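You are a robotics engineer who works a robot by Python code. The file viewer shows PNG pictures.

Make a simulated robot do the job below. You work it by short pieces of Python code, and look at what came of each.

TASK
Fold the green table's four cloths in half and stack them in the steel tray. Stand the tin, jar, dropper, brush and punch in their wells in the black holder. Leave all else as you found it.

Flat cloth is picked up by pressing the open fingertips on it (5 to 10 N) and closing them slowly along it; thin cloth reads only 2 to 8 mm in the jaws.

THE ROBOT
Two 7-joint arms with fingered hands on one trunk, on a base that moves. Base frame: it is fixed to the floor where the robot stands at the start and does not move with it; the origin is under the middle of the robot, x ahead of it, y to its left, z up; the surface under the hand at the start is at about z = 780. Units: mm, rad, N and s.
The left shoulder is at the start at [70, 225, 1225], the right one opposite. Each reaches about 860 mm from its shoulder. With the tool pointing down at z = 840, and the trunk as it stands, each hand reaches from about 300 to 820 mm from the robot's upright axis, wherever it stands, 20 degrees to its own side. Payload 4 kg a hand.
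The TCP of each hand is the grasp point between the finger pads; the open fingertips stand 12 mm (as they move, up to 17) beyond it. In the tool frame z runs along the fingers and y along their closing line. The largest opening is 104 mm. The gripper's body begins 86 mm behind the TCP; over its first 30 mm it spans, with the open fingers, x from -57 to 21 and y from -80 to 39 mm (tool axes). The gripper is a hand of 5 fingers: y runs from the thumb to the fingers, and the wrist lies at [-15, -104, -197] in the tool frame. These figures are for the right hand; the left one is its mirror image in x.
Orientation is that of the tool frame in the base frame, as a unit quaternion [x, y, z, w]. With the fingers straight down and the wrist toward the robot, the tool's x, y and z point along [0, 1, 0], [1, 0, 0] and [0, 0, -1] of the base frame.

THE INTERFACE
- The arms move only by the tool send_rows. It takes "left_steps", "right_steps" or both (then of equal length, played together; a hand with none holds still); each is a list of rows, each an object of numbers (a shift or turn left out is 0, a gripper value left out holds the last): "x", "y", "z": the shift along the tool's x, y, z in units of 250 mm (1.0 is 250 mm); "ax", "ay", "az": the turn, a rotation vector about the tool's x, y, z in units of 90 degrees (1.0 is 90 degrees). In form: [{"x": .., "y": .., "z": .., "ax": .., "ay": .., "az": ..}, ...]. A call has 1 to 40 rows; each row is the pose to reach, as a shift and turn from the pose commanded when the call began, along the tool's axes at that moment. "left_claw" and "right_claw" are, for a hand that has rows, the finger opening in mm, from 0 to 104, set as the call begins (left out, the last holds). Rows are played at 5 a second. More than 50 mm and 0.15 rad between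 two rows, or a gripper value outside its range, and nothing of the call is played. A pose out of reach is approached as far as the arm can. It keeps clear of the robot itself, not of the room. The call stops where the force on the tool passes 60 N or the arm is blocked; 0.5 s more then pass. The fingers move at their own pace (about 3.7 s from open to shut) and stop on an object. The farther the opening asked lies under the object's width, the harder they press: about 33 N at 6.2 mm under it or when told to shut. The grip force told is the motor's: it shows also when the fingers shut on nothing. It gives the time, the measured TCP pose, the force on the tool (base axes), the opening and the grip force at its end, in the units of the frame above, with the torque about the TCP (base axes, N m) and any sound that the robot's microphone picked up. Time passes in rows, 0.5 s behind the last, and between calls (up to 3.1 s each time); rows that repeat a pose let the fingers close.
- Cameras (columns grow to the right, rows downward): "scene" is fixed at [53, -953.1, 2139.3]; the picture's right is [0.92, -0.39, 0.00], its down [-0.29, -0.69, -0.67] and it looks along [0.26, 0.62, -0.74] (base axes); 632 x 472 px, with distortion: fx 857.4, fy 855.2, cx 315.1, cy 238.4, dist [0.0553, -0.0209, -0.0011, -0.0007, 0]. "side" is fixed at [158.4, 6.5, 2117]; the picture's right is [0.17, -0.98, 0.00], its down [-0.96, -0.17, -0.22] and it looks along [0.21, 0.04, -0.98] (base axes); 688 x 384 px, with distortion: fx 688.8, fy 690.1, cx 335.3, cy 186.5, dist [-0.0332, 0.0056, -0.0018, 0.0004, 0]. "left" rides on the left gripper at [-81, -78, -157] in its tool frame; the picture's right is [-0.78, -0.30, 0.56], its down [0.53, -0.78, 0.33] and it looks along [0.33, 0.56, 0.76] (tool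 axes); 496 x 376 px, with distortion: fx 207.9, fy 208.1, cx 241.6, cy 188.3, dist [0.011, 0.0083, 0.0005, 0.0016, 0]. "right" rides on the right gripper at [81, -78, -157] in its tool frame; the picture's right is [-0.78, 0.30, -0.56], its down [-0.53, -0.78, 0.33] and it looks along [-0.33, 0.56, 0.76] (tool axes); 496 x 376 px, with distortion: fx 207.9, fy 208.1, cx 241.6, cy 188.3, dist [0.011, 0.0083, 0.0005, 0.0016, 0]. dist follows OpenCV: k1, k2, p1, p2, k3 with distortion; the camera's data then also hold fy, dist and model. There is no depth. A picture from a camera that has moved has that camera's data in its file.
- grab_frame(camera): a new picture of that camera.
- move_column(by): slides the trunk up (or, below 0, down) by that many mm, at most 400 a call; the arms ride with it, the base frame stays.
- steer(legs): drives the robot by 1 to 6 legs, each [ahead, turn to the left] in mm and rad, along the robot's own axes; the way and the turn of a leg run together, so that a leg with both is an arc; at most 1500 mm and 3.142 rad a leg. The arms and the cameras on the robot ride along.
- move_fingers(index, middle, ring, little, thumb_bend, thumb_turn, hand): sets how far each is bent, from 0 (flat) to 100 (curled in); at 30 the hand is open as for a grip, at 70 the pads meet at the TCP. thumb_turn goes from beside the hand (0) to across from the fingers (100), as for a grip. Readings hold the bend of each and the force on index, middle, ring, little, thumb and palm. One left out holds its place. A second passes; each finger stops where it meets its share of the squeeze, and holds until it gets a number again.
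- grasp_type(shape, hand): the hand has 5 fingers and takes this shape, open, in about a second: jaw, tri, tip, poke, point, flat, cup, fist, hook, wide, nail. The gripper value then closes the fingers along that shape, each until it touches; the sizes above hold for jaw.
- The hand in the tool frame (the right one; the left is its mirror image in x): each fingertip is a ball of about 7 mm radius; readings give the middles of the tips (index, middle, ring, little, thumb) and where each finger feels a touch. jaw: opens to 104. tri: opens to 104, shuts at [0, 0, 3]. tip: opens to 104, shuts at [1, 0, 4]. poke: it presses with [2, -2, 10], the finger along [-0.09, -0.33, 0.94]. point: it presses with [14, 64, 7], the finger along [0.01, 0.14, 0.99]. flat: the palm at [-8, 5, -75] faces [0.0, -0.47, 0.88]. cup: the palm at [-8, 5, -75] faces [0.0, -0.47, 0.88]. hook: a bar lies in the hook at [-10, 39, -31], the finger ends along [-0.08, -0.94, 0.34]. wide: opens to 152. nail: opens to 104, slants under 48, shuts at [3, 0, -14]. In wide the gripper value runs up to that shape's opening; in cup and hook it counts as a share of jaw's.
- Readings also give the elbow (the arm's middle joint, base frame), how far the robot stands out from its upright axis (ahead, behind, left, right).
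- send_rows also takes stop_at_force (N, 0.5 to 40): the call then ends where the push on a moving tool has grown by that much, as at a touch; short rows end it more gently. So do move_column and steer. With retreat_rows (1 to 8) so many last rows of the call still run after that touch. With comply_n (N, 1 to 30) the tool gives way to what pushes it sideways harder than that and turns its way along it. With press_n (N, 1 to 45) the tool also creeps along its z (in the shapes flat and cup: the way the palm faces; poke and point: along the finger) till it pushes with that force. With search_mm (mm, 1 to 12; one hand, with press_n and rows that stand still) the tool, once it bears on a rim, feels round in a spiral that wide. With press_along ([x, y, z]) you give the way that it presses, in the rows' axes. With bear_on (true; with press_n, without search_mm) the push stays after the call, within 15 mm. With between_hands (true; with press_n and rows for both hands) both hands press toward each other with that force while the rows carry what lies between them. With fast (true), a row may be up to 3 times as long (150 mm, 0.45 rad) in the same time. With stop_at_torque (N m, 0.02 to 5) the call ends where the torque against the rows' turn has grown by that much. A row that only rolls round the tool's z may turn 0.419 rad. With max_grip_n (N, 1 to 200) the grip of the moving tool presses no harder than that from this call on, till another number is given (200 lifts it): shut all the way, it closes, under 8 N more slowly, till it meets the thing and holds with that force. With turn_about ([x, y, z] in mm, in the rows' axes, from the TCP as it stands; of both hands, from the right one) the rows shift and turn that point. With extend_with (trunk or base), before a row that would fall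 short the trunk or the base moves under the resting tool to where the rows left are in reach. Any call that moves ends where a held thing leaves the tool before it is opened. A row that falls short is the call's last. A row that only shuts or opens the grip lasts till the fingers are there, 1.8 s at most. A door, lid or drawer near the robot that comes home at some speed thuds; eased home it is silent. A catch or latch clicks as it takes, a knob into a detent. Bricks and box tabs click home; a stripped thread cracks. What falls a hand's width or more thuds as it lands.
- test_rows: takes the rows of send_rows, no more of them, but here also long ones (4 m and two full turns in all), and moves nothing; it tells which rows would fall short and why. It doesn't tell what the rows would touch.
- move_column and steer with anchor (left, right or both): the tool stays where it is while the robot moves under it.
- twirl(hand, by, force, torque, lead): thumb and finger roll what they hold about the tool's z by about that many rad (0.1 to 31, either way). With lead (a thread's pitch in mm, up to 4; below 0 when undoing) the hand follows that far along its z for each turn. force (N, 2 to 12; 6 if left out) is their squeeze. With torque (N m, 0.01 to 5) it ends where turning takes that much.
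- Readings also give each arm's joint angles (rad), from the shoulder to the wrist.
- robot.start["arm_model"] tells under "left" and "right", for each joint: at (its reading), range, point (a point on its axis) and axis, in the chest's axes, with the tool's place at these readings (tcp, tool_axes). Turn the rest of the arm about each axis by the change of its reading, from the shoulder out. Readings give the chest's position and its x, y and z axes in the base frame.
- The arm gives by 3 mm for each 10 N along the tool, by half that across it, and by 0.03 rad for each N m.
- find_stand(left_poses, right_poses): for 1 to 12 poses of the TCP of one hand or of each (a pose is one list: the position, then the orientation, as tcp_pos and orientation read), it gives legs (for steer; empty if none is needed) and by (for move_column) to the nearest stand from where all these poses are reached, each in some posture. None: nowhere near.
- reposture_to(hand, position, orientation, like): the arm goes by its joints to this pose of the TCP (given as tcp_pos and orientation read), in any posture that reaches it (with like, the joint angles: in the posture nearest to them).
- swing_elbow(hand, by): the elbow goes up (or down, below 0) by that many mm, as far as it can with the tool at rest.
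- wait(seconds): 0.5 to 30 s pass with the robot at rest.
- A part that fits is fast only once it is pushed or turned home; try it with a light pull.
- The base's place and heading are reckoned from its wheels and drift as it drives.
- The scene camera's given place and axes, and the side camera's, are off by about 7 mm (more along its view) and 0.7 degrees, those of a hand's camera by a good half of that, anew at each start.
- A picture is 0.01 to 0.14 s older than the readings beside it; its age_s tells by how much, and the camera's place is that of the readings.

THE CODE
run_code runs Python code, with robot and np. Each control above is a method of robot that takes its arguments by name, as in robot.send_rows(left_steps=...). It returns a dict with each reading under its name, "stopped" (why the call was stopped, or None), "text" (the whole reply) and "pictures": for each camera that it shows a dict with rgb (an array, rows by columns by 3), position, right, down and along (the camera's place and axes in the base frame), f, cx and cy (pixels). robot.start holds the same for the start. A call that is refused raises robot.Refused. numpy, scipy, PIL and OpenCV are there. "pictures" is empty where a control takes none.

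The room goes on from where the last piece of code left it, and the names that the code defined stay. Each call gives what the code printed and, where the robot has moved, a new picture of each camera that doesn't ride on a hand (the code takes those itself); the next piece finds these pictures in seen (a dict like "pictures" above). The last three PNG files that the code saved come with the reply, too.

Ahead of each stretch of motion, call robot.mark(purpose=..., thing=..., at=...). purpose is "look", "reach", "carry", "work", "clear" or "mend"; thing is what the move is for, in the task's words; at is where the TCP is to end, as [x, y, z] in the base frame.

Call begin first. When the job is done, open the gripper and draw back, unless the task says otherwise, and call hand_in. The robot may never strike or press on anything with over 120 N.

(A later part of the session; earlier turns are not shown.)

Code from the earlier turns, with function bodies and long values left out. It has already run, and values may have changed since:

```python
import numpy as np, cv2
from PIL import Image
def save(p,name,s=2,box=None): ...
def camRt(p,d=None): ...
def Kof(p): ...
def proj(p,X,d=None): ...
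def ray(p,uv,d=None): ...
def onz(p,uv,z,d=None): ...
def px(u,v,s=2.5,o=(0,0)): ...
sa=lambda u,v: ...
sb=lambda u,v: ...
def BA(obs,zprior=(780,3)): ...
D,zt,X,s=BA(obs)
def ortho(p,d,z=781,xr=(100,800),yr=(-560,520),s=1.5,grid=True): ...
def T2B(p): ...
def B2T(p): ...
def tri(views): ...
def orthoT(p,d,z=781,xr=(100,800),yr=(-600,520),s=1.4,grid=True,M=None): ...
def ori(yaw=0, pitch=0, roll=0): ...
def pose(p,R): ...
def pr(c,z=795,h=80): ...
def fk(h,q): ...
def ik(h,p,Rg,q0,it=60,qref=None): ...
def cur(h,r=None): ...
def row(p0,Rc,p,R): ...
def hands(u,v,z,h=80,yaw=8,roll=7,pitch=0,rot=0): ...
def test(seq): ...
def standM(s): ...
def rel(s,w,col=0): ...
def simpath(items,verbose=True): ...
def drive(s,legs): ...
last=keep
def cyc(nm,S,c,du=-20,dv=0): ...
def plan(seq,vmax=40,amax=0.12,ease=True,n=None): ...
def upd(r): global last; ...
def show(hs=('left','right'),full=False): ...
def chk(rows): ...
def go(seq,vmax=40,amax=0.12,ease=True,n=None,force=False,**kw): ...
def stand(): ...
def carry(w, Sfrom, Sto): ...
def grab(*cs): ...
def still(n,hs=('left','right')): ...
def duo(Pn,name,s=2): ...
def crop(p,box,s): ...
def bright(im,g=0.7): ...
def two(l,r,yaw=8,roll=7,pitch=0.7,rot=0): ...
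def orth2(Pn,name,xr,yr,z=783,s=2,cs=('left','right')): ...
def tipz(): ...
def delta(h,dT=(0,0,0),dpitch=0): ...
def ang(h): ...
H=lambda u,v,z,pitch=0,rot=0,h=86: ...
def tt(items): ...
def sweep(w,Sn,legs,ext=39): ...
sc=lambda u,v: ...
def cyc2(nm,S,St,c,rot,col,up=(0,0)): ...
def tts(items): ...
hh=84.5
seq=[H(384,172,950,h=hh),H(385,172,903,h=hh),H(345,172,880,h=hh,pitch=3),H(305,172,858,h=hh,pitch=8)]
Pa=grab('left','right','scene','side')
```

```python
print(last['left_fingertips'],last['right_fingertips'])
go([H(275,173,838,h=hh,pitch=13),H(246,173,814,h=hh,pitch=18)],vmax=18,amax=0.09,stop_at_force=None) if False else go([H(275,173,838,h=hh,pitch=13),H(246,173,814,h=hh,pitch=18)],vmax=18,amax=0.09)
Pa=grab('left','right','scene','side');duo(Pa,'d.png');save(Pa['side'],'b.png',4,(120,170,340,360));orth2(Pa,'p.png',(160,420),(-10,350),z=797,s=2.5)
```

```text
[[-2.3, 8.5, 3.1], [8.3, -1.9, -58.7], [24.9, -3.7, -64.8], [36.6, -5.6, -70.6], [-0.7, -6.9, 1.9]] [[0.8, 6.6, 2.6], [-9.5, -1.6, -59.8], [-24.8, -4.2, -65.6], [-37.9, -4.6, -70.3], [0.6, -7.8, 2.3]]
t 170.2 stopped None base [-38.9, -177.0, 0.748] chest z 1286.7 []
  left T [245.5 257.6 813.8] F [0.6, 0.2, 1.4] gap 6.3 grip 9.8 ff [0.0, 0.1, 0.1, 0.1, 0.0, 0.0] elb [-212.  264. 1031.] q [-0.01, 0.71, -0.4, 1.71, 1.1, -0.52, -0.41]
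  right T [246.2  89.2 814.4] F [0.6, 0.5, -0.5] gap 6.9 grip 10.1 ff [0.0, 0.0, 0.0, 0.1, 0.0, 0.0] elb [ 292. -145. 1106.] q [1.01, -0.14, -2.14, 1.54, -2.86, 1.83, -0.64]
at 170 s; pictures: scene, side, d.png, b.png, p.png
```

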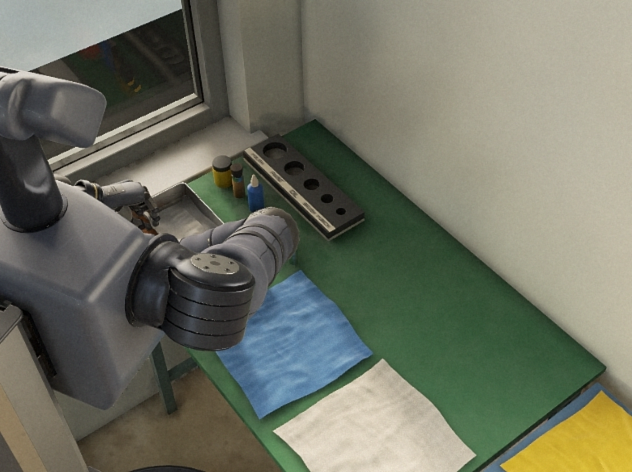

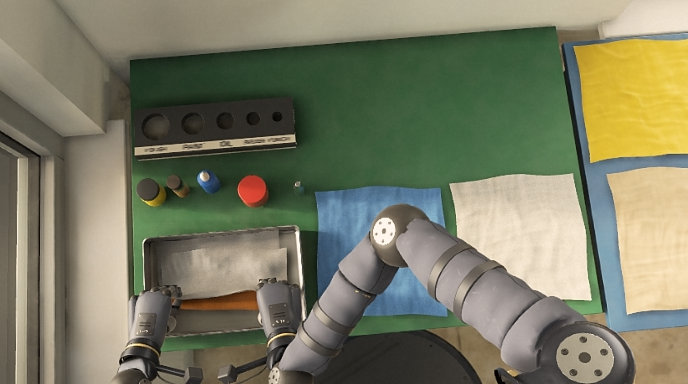

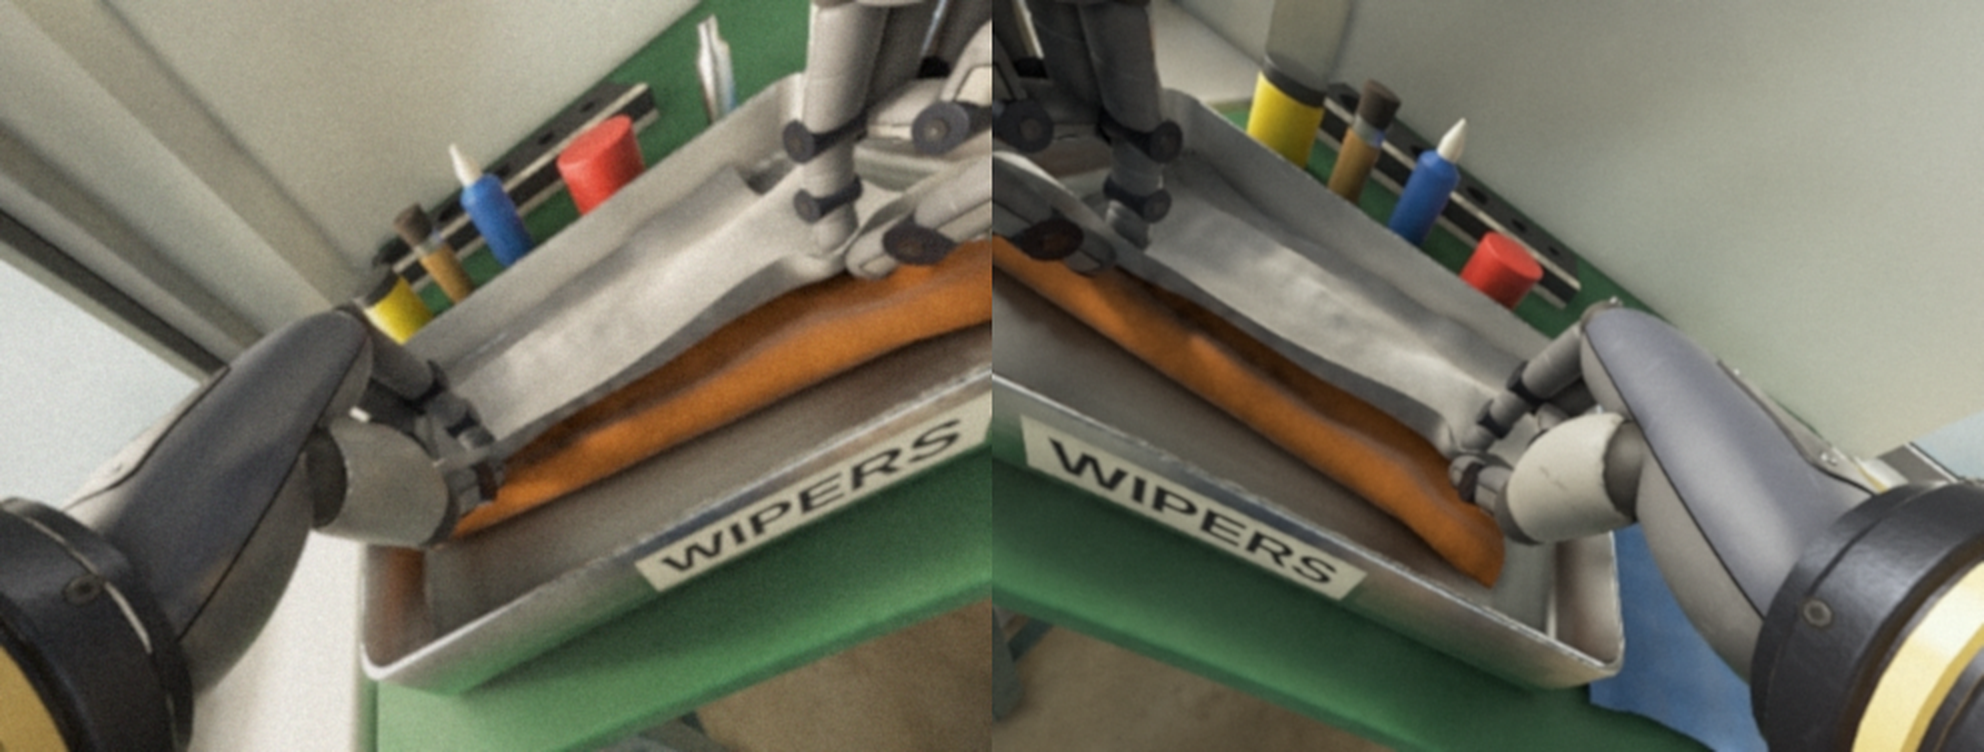

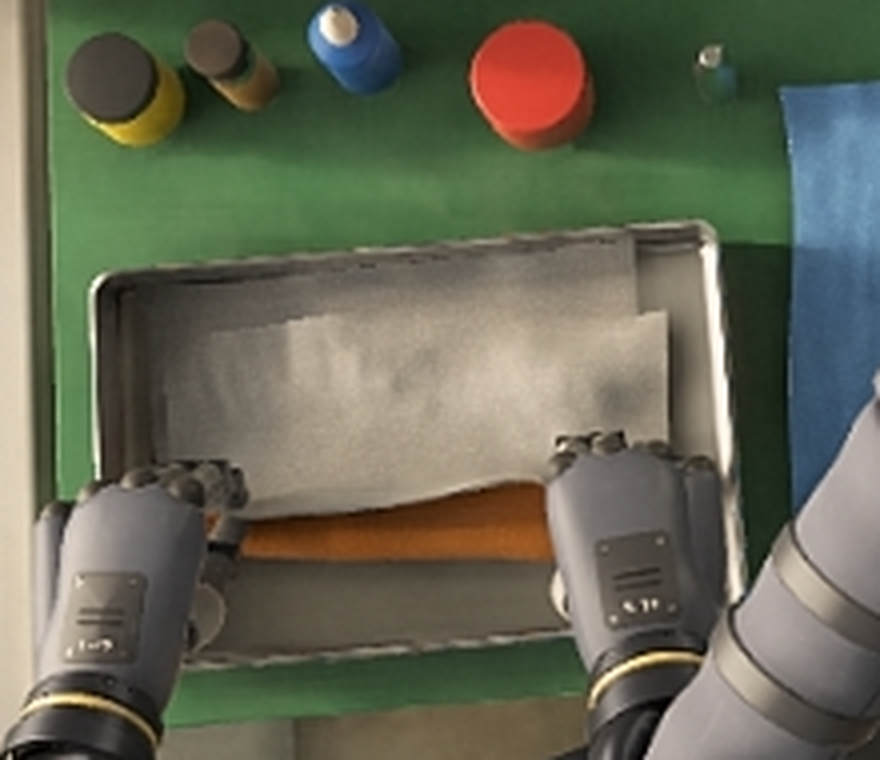

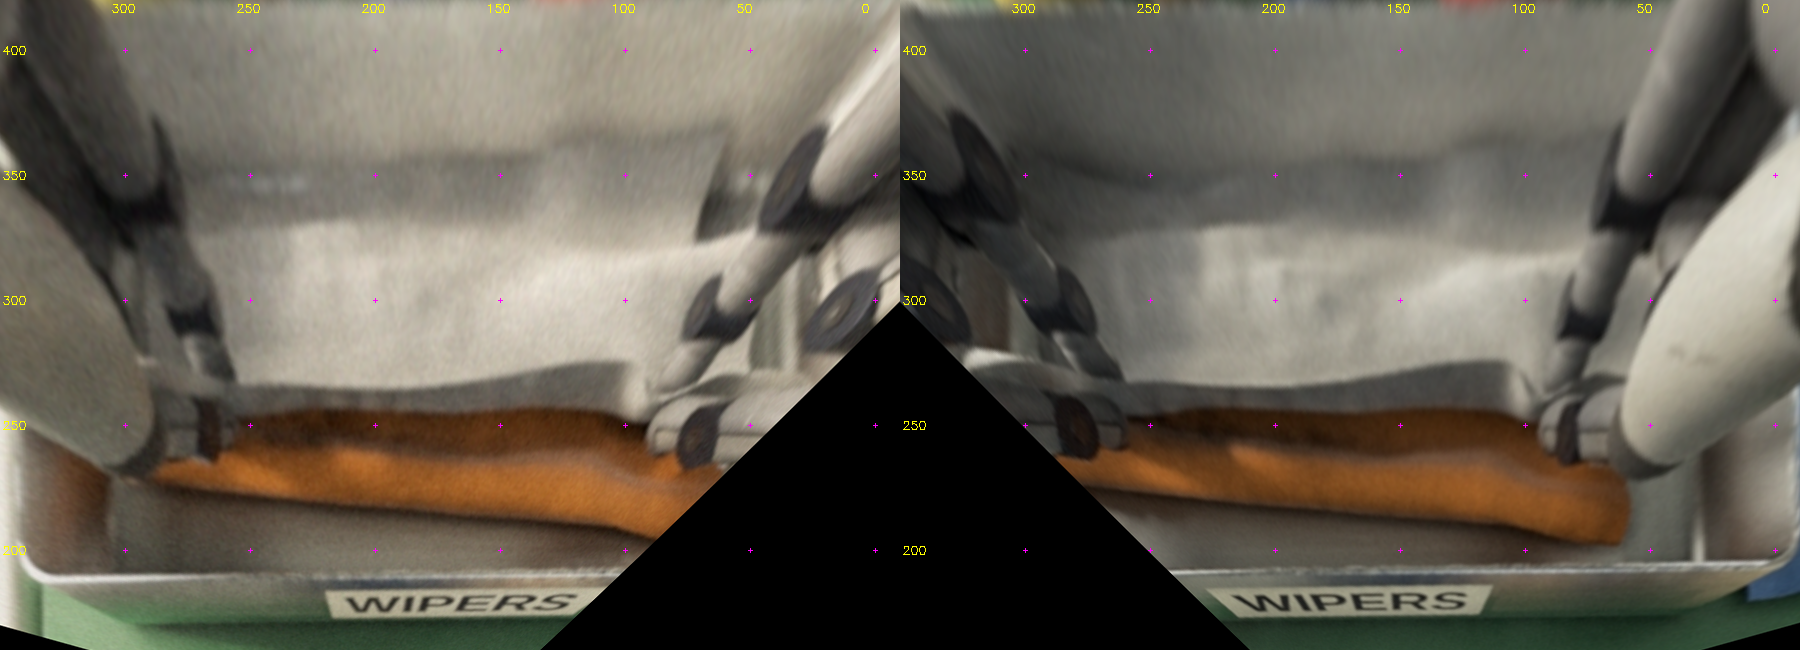

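```python
robot.mark(purpose='work',thing='grey cloth',at=[float(x) for x in T2B([240,173,801])])
def sv(Pa,nm='b.png'): save(Pa['side'],nm,5,(130,205,320,350))
go([H(236,173,811,h=hh,pitch=11),H(231,173,804,h=hh,pitch=6)],vmax=8,amax=0.07)
r=upd(robot.send_rows(**still(4),press_n=3));show();tipz()
Pa=grab('left','right','side');duo(Pa,'d.png');sv(Pa)
```

```text
t 171.7 stopped None base [-38.9, -177.0, 0.748] chest z 1286.0 []
  left T [230.8 257.5 804.7] F [0.2, 0.7, 0.2] gap 6.3 grip 9.9 ff [0.1, 0.0, 0.0, 0.0, 0.1, 0.1] elb [-197.  268. 1029.] q [0.05, 0.7, -0.41, 1.73, 0.92, -0.76, -0.21]
  right T [230.9  88.2 803.9] F [-0.1, 0.3, -0.7] gap 6.9 grip 10.4 ff [0.0, 0.0, 0.1, 0.0, 0.0, 0.0] elb [ 303. -178. 1089.] q [0.95, -0.03, -1.98, 1.6, -2.85, 1.72, -0.77]
t 172.8 stopped None base [-38.9, -177.0, 0.748] chest z 1286.0 []
  left T [231.6 257.2 800.6] F [0.2, 0.2, 0.9] gap 6.3 grip 10.0 ff [0.1, 0.0, 0.0, 0.0, 0.0, 0.1] elb [-195.  267. 1028.] q [0.05, 0.69, -0.41, 1.72, 0.92, -0.75, -0.22]
  right T [231.8  88.9 798.9] F [0.1, 0.5, -1.4] gap 6.9 grip 10.3 ff [0.0, 0.0, 0.0, 0.1, 0.0, 0.0] elb [ 301. -177. 1087.] q [0.95, -0.03, -1.98, 1.58, -2.86, 1.71, -0.76]
    left index [240.2 254.1 798.7] thumb [224.9 256.6 798.1]
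    right index [238.6  90.3 797.1] thumb [224.3  89.3 795.9]
at 173 s; pictures: scene, side, d.png, b.png
```

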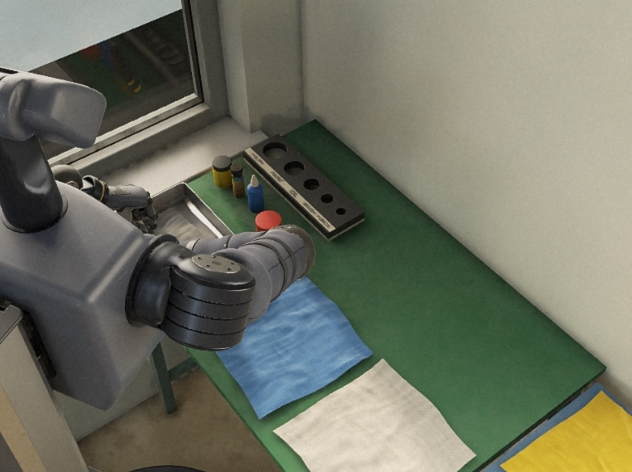

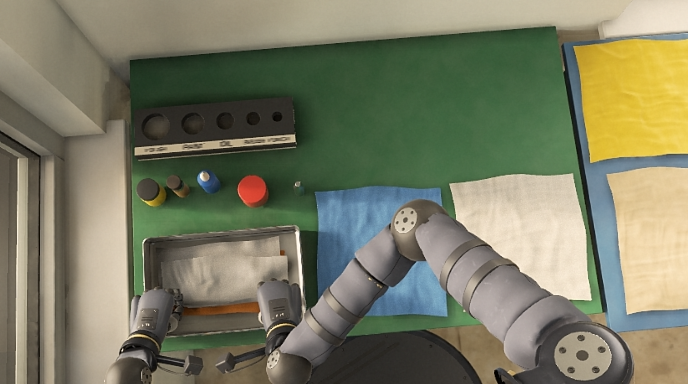

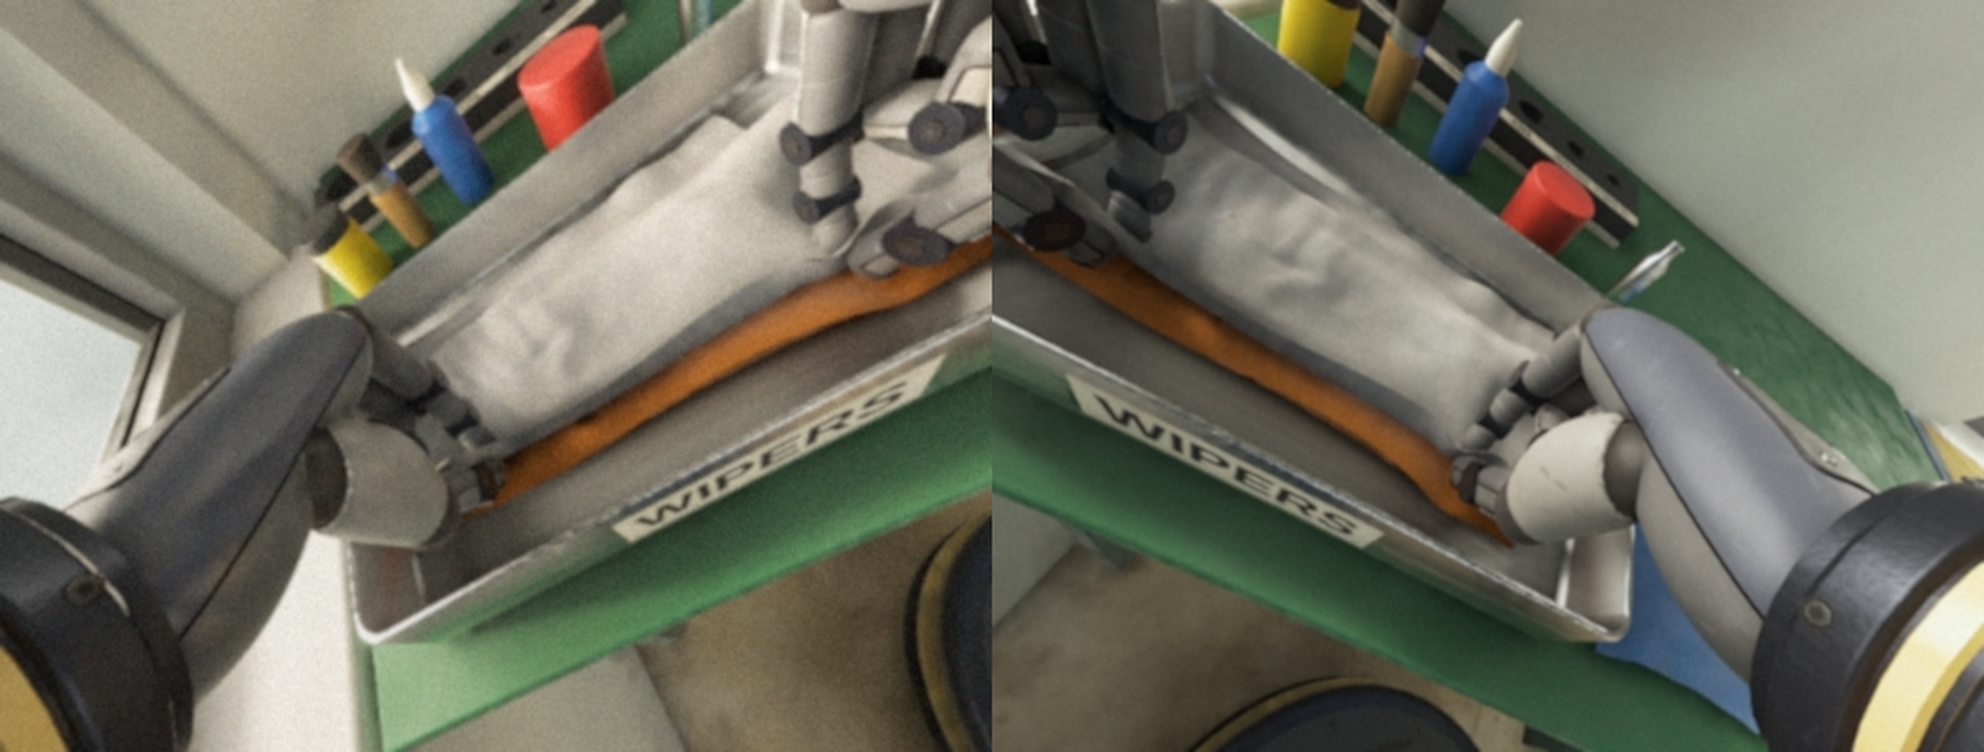

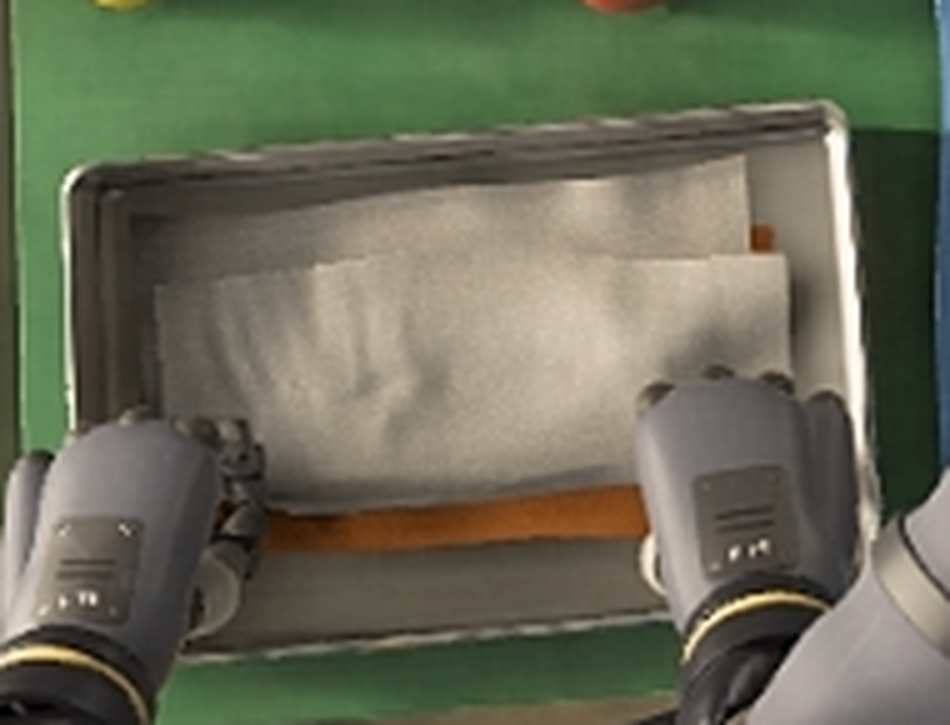

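```python
r=upd(robot.send_rows(**still(4),press_n=3));show();tipz()
go([dict(left=delta('left',(9,0,0)),right=delta('right',(9,0,0)))],n=4,ease=False,left_claw=22,right_claw=22,press_n=3)
tipz()
Pa=grab('left','right','side');duo(Pa,'d.png');sv(Pa)
```

```text
t 174.1 stopped None base [-38.9, -177.0, 0.748] chest z 1286.0 []
  left T [231.6 256.4 798.1] F [-0.2, 0.2, 1.4] gap 6.6 grip 10.6 ff [0.0, 0.0, 0.0, 0.1, 0.0, 0.0] elb [-195.  267. 1027.] q [0.05, 0.69, -0.42, 1.71, 0.92, -0.75, -0.22]
  right T [231.4  89.4 797.2] F [0.5, 0.6, 3.0] gap 6.9 grip 10.0 ff [0.0, 0.1, 0.0, 0.0, 0.1, 0.0] elb [ 300. -177. 1086.] q [0.94, -0.04, -1.99, 1.57, -2.86, 1.7, -0.76]
    left index [240.2 253.2 796.2] thumb [224.9 255.8 795.6]
    right index [238.2  90.8 795.4] thumb [223.9  89.8 794.2]
t 175.4 stopped None base [-38.9, -177.0, 0.748] chest z 1286.1 []
  left T [240.5 256.2 798.1] F [2.0, -0.5, 0.8] gap 22.4 grip 0.1 ff [0.1, 0.0, 0.0, 0.0, 0.0, 0.0] elb [-186.  266. 1025.] q [0.08, 0.67, -0.43, 1.69, 0.91, -0.76, -0.22]
  right T [241.   90.2 798.9] F [1.7, 1.0, 7.8] gap 23.4 grip 0.1 ff [0.1, 0.1, 0.0, 0.0, 0.0, 0.0] elb [ 306. -180. 1090.] q [0.96, -0.02, -1.98, 1.57, -2.85, 1.68, -0.77]
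    left index [259.1 254.5 795.6] thumb [222.3 257.2 794.5]
    right index [259.5  91.9 796.1] thumb [222.   91.4 793.6]
at 175 s; pictures: scene, side, d.png, b.png
```

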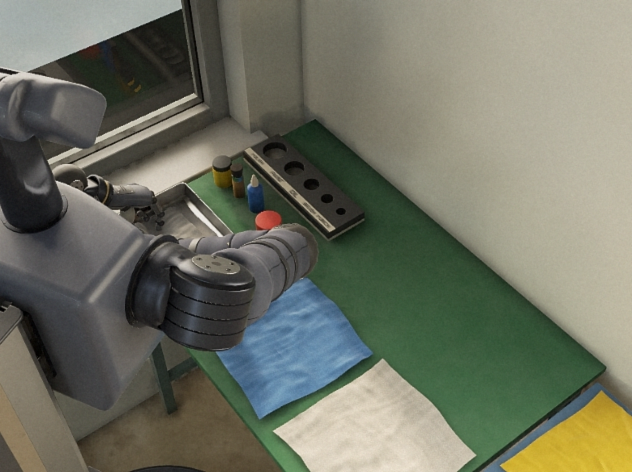

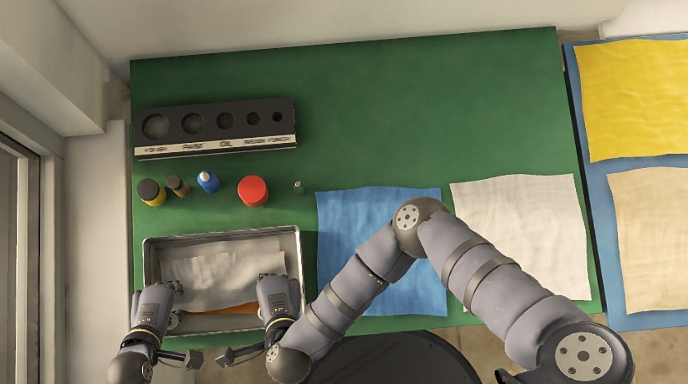

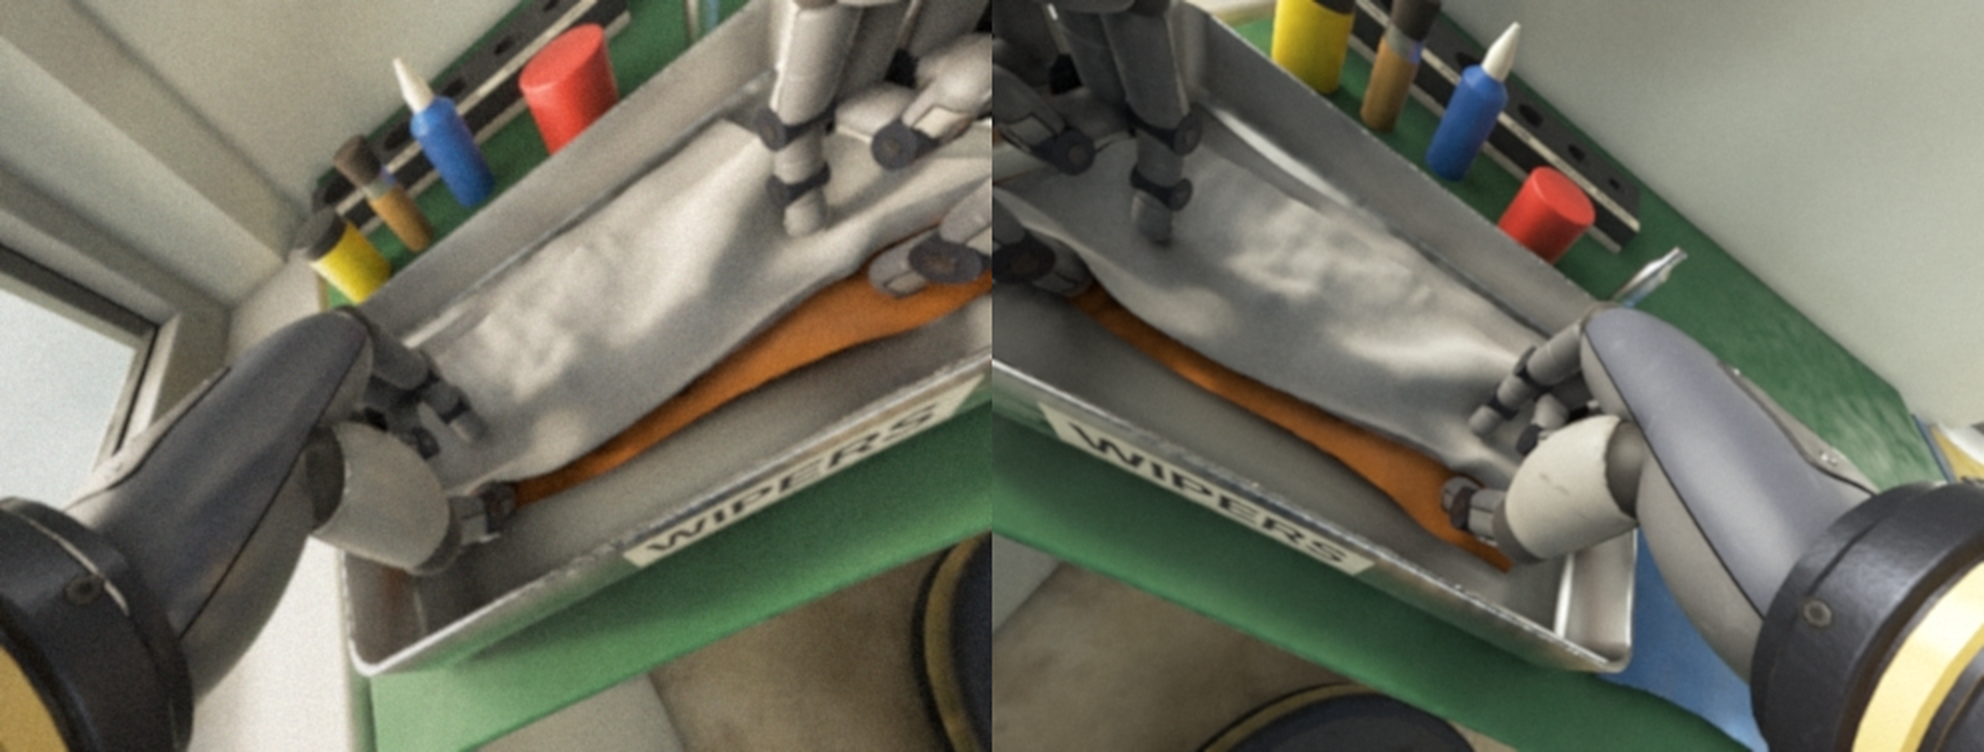

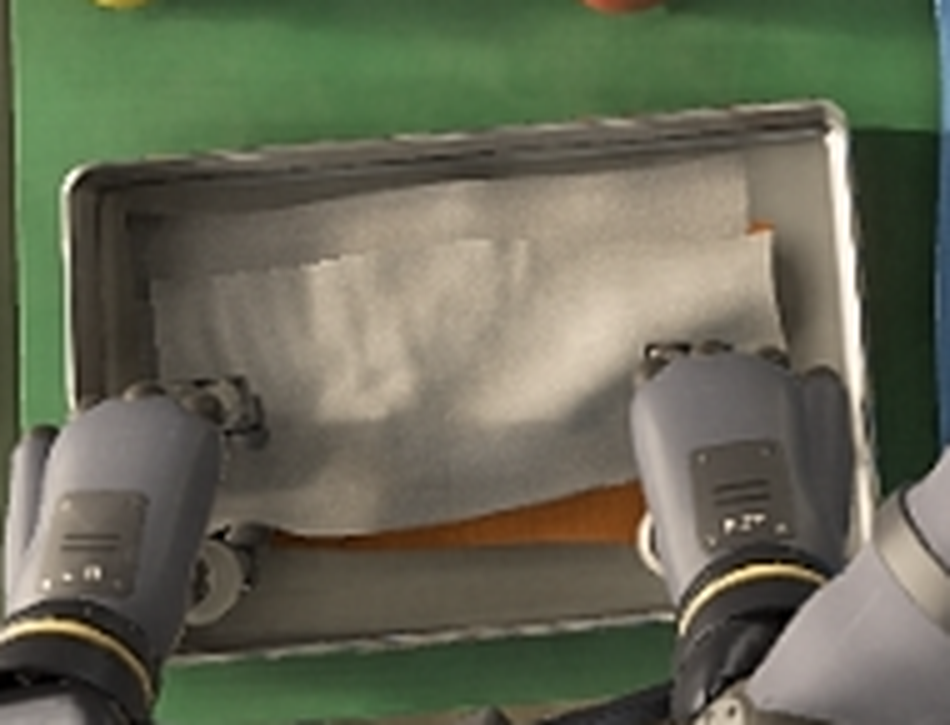

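```python
def march(Pa,pts,name,box=(130,205),s=5,zs=(790,800,810,820,830)):
    ims={c:np.ascontiguousarray(np.array(Image.fromarray(Pa[c]['rgb']).resize((992,752),Image.LANCZOS))) for c in ['left','right']}
    cols=[(255,0,0),(255,255,0),(0,255,0),(0,255,255),(0,0,255)]
    for (x,y) in pts:
        uv=(box[0]+(x+0.5)/s-0.5,box[1]+(y+0.5)/s-0.5)
        for z,cl in zip(zs,cols):
            X_=onz(Pa['side'],uv,z,D['side'])
            if z==800: print((x,y),B2T(X_).round())
            for c in ims:
                q=proj(Pa[c],np.array([X_]),D[c])[0]*2+0.5
                cv2.circle(ims[c],(int(q[0]),int(q[1])),2,cl,-1)
    Image.fromarray(np.hstack([ims['left'],ims['right']])).save(name)
march(Pa,[(500,415),(570,375),(640,322),(770,235),(745,152),(480,242),(480,182),(370,415),(630,482),(400,533),(155,280),(130,215)],'m.png')
```

```text
(500, 415) [264. 158. 800.]
(570, 375) [277. 131. 800.]
(640, 322) [295. 103. 800.]
(770, 235) [324.  51. 800.]
(745, 152) [357.  58. 800.]
(480, 242) [331. 162. 800.]
(480, 182) [354. 161. 800.]
(370, 415) [268. 207. 800.]
(630, 482) [235. 110. 800.]
(400, 533) [223. 198. 800.]
(155, 280) [326. 288. 800.]
(130, 215) [352. 297. 800.]
at 175 s; pictures: m.png
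```

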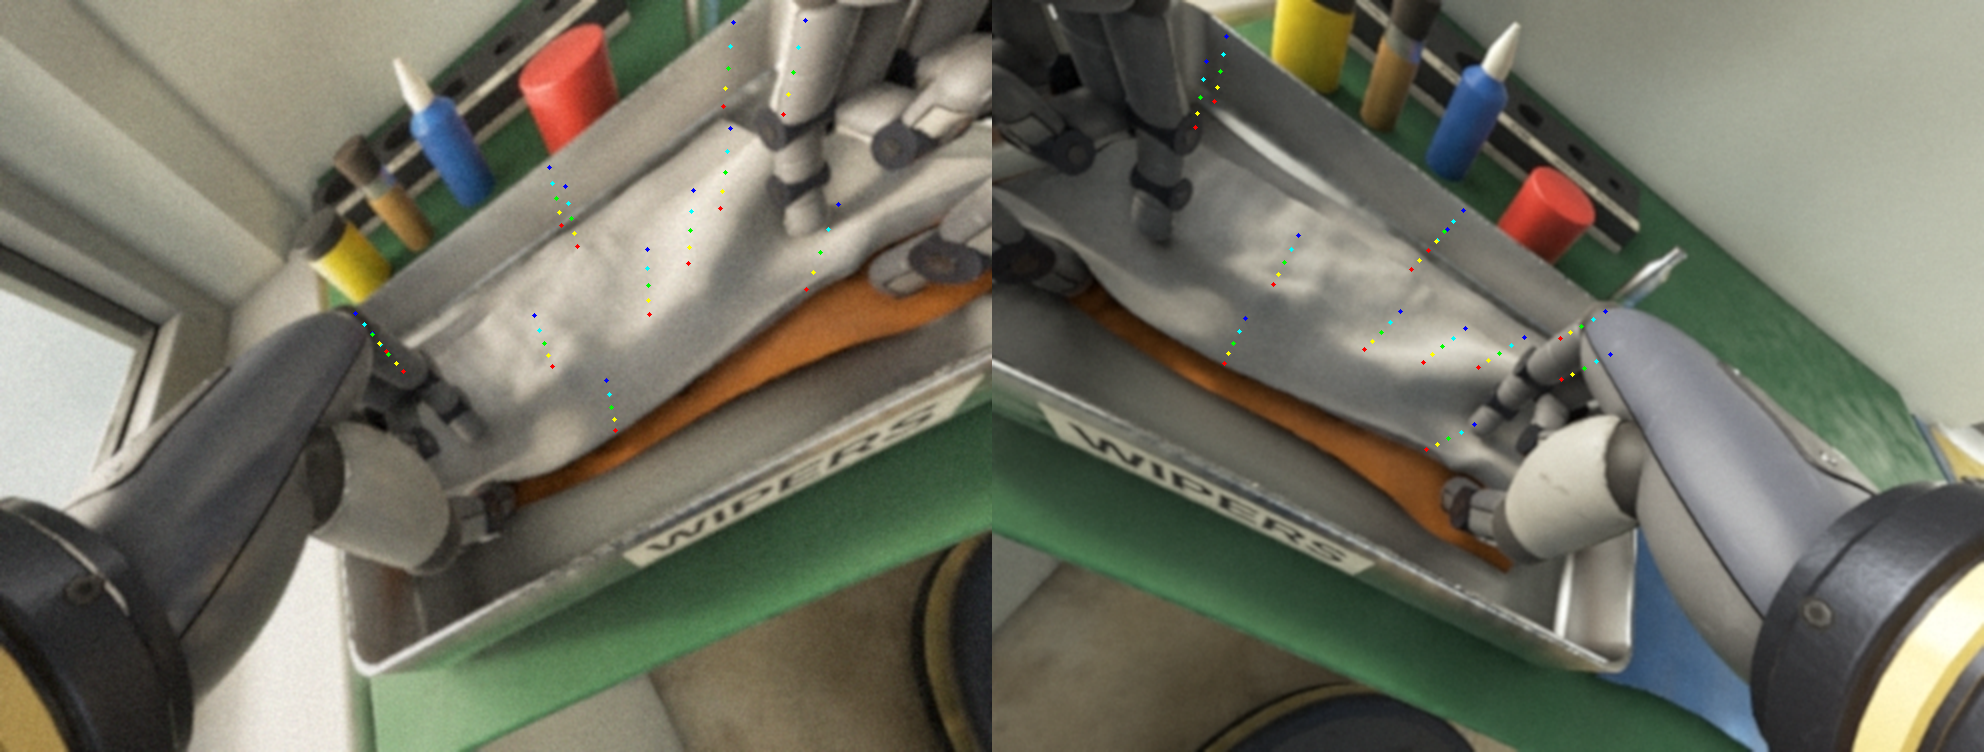

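```python
go([dict(left=delta('left',(-5,0,4),-4),right=delta('right',(-12,0,0.5),-6))],n=5,ease=False)
robot.mark(purpose='clear',thing='grey cloth',at=[float(x) for x in T2B([290,172,900])])
go([H(230,173,825,h=hh,pitch=1),H(255,165,880,h=hh)],vmax=25)
Pa=grab('left','right','side');duo(Pa,'d.png');sv(Pa);orth2(Pa,'p.png',(160,420),(-10,350),z=795,s=2.5)
```

```text
t 176.9 stopped None base [-38.9, -177.0, 0.748] chest z 1286.5 []
  left T [235.7 256.6 802.1] F [0.9, -0.5, -0.1] gap 19.5 grip 0.0 ff [0.1, 0.0, 0.0, 0.0, 0.0, 0.0] elb [-181.  270. 1027.] q [0.1, 0.67, -0.44, 1.7, 0.88, -0.85, -0.17]
  right T [229.   89.5 798.2] F [1.7, 2.1, 5.3] gap 20.8 grip 0.0 ff [0.0, 0.1, 0.0, 0.1, 0.0, 0.1] elb [ 313. -179. 1101.] q [1.0, -0.01, -1.99, 1.6, -2.75, 1.62, -0.74]
t 178.6 stopped None base [-38.9, -177.0, 0.748] chest z 1287.2 []
  left T [254.8 249.6 879.8] F [0.7, 0.0, -0.1] gap 19.5 grip 0.1 ff [0.1, 0.0, 0.0, 0.1, 0.0, 0.0] elb [-156.  289. 1040.] q [0.23, 0.7, -0.43, 1.86, 0.86, -1.09, -0.01]
  right T [255.3  79.9 877.4] F [0.7, 1.3, -1.0] gap 23.8 grip 0.2 ff [0.0, 0.1, 0.0, 0.0, 0.0, 0.0] elb [ 354. -186. 1158.] q [1.19, 0.07, -1.93, 1.81, -2.58, 1.69, -0.76]
at 179 s; pictures: scene, side, d.png, b.png, p.png
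```

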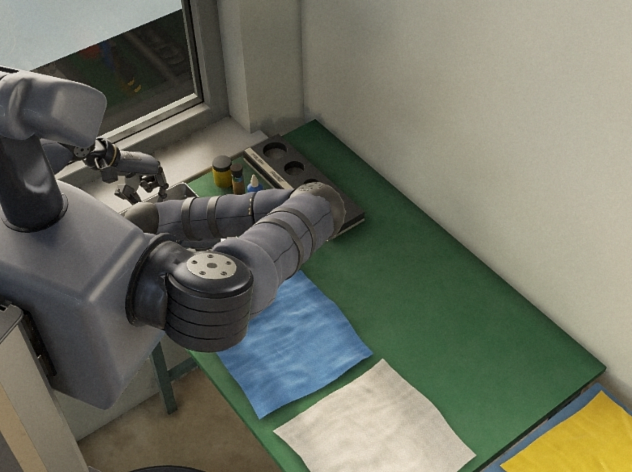

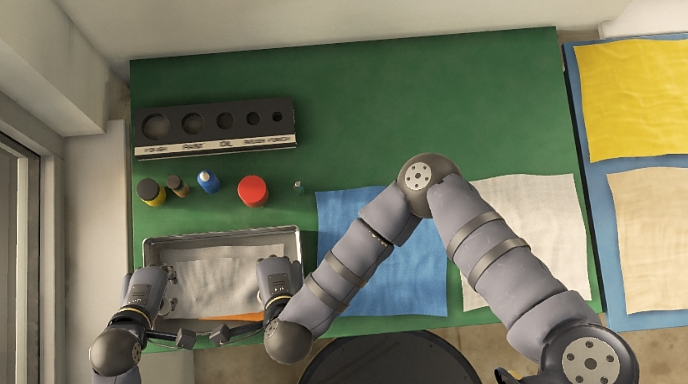

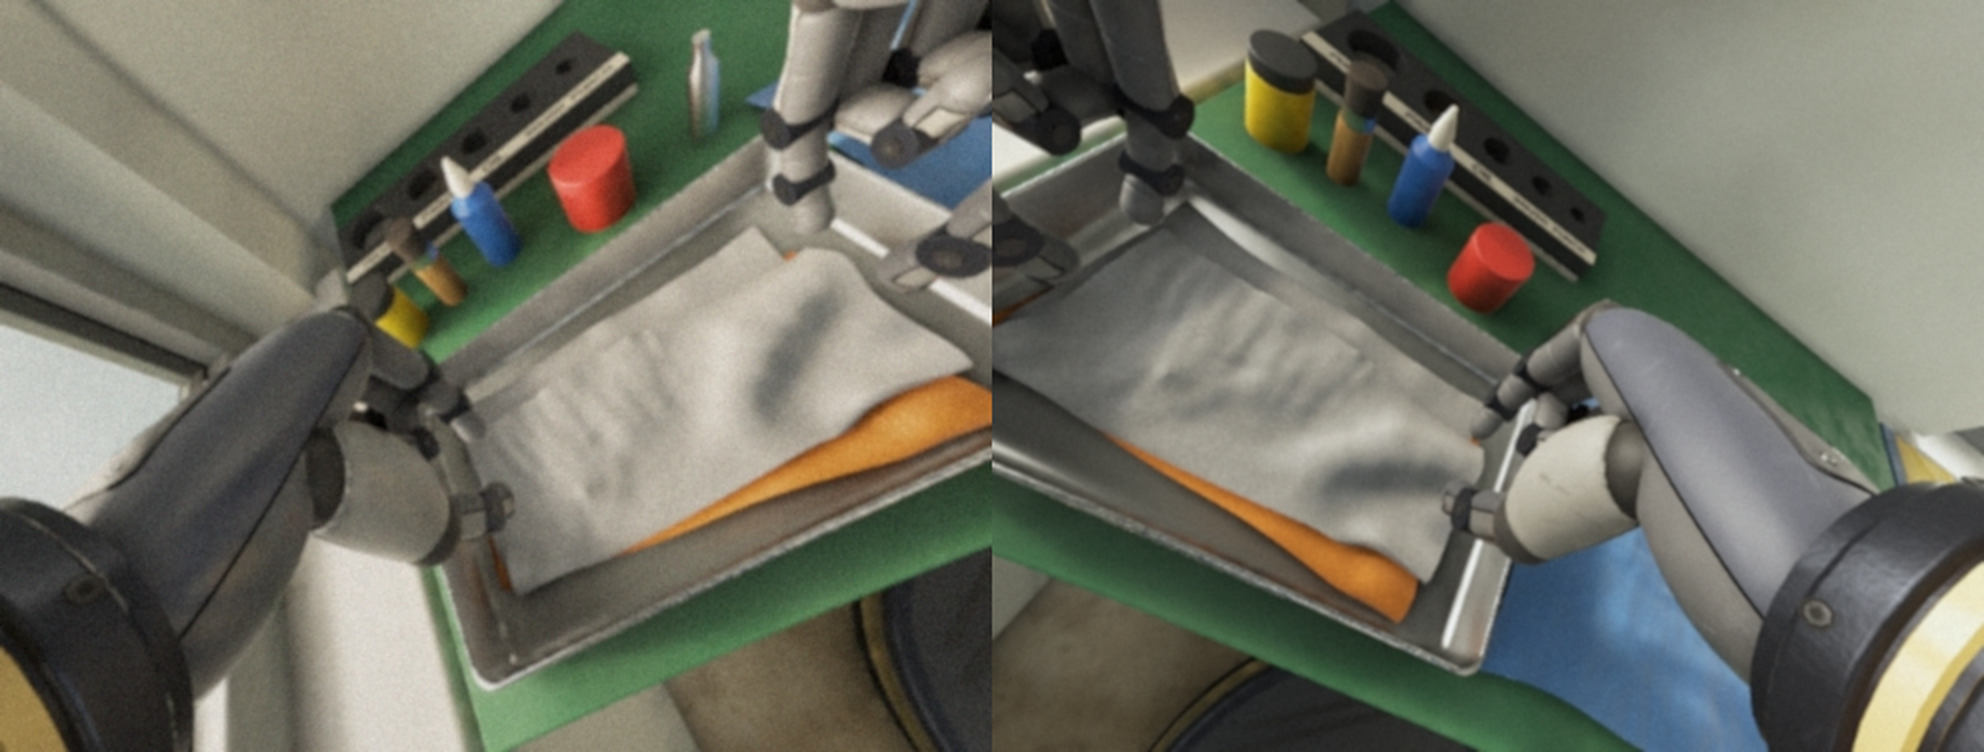

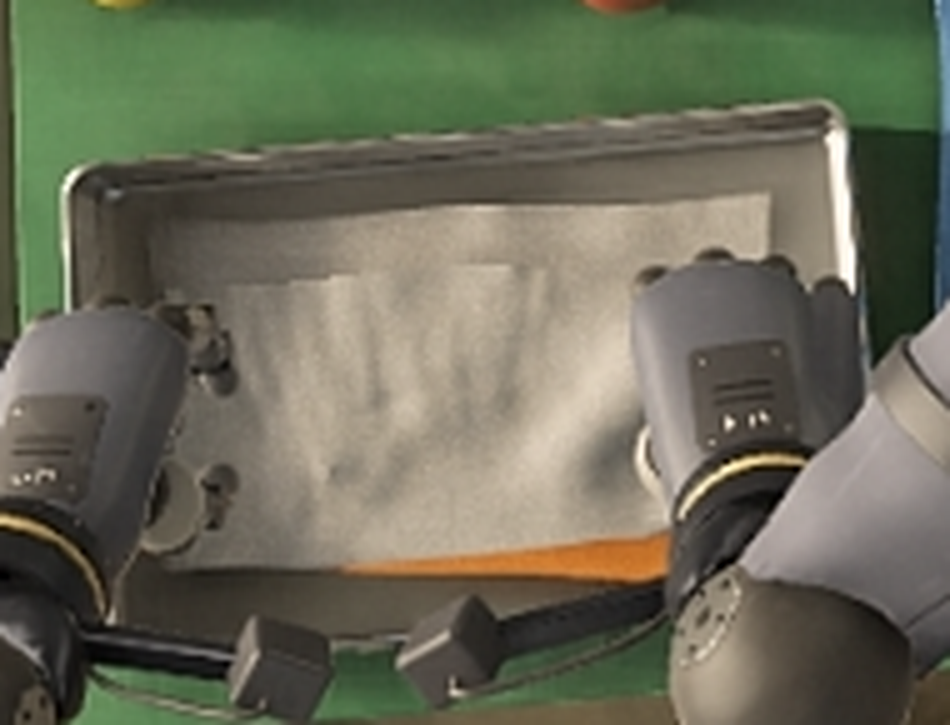

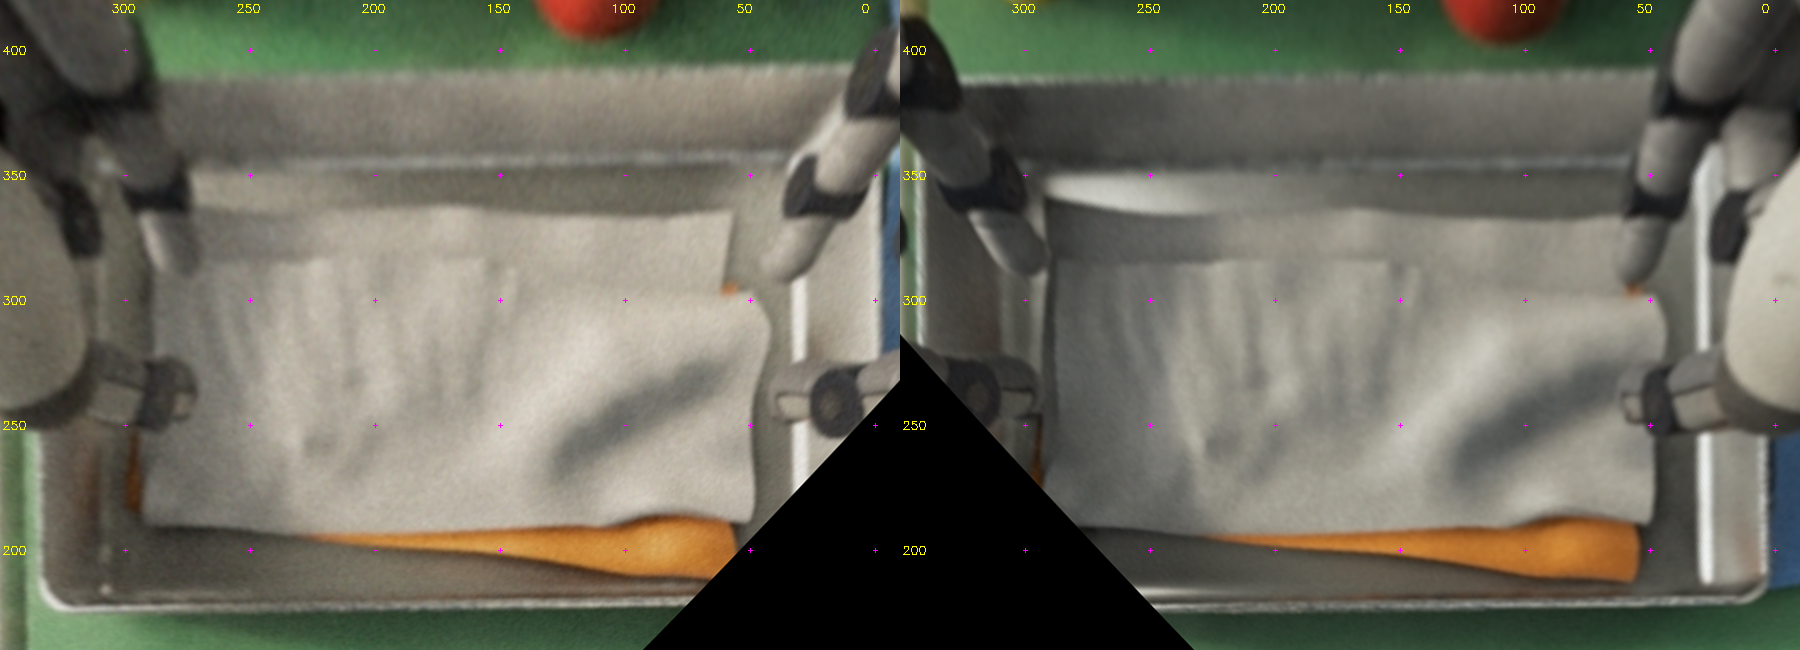

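```python
S=stand()
for hd in [-10,-15,-20,-25]:
    Sb=(S[0],S[1],hd);St=(S[0],S[1],27)
    it=[('hov',Sb,H(292,-137,890,rot=-4),60),('pick',Sb,H(292,-137,792,rot=-4),60),('drag',Sb,H(272,-137,791,rot=-4),60),('pin',Sb,H(292,-137,791,rot=-4,pitch=-4),60),('up',Sb,H(315,-137,900,rot=-4),60),('up2',St,H(350,170,985),60),('t1',St,H(385,170,903),60),('t2',St,H(305,170,858,pitch=8),60),('t3',St,H(235,170,815,pitch=15),60)]
    print(hd,tts(it));
    print({h:B2T(w[0]).round() for h,w in carry(it[0][2],S,Sb).items()},{h:B2T(w[0]).round() for h,w in carry(it[5][2],Sb,St).items()})
Sb=(S[0],S[1],-15);simpath([('hov',Sb,H(292,-137,890,rot=-4),60),('pick',Sb,H(292,-137,792,rot=-4),60),('drag',Sb,H(272,-137,791,rot=-4),60)])
```

```text
-10 ['right hand would fall short: row 3 (row 3: joint 3, 5 at its end (1 is at the shoulder); short by 21.0 mm and 0.017 rad; another p']
{'left': array([151., 160., 890.]), 'right': array([246.,  17., 890.])} {'left': array([514., -89., 985.]), 'right': array([ 410., -226.,  985.])}
-15 ['every row is in reach']
{'left': array([122., 179., 890.]), 'right': array([230.,  45., 890.])} {'left': array([ 518., -141.,  985.]), 'right': array([ 402., -269.,  985.])}
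-20 ['every row is in reach']
{'left': array([ 92., 195., 890.]), 'right': array([211.,  71., 890.])} {'left': array([ 517., -194.,  985.]), 'right': array([ 391., -311.,  985.])}
-25 ['every row is in reach']
{'left': array([ 60., 209., 890.]), 'right': array([189.,  96., 890.])} {'left': array([ 512., -246.,  985.]), 'right': array([ 376., -352.,  985.])}
hov        | l e0 elb[  -4.  225. 1016.] q[-0.4  0.6 -0.3  2.4  0.  -1.3  0.8] | r e0 elb[ 213. -542. 1209.] q[ 1.4  0.3 -2.1  2.1 -2.8  1.3 -1.1]
pick       | l e0 elb[ -26.  212. 1012.] q[-0.5  0.5 -0.3  2.2 -0.1 -1.   0.8] | r e1 elb[ 248. -445. 1227.] q[ 1.4 -0.1 -2.5  1.9 -2.8  1.1 -0.6]
drag       | l e0 elb[ -44.  214. 1018.] q[-0.5  0.5 -0.3  2.2 -0.1 -1.   0.8] | r e3 elb[ 247. -443. 1221.] q[ 1.4 -0.1 -2.5  1.9 -2.8  1.1 -0.6]
at 179 s; pictures: scene, side
```

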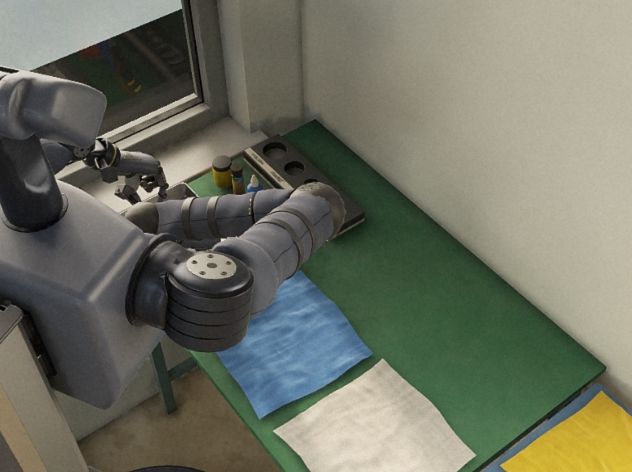

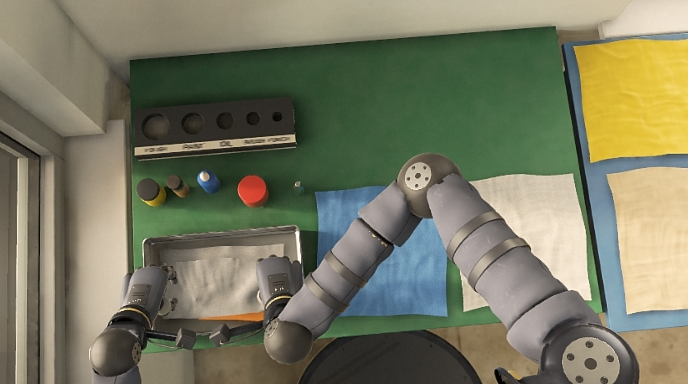

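```python
robot.mark(purpose='reach',thing='blue cloth',at=[float(x) for x in T2B([292,-137,792])])
r=upd(robot.steer(legs=[[0,float(np.radians(-18.5-stand()[2]))]]));show();print(stand())
Pa=grab('left','right','side','scene');orth2(Pa,'p.png',(140,500),(-300,40),z=783,s=2.5);duo(Pa,'d.png')
```

```text
t 181.5 stopped None base [-38.2, -178.4, -0.066] chest z 1287.3 []
  left T [ 446.6 -127.5  879.6] F [1.2, 0.2, 1.9] gap 19.5 grip 0.1 ff [0.0, 0.0, 0.0, 0.0, 0.1, 0.1] elb [ 194.  199. 1040.] q [0.23, 0.7, -0.43, 1.85, 0.86, -1.08, -0.01]
  right T [ 322.9 -243.1  876.8] F [0.3, 0.6, -0.9] gap 23.4 grip 0.1 ff [0.0, 0.1, 0.0, 0.0, 0.1, 0.1] elb [ 196. -497. 1158.] q [1.19, 0.06, -1.93, 1.81, -2.58, 1.69, -0.76]
(np.float64(-83.21340321129671), np.float64(-162.36172432563706), np.float64(-18.831521447863434))
at 181 s; pictures: scene, side, p.png, d.png
```

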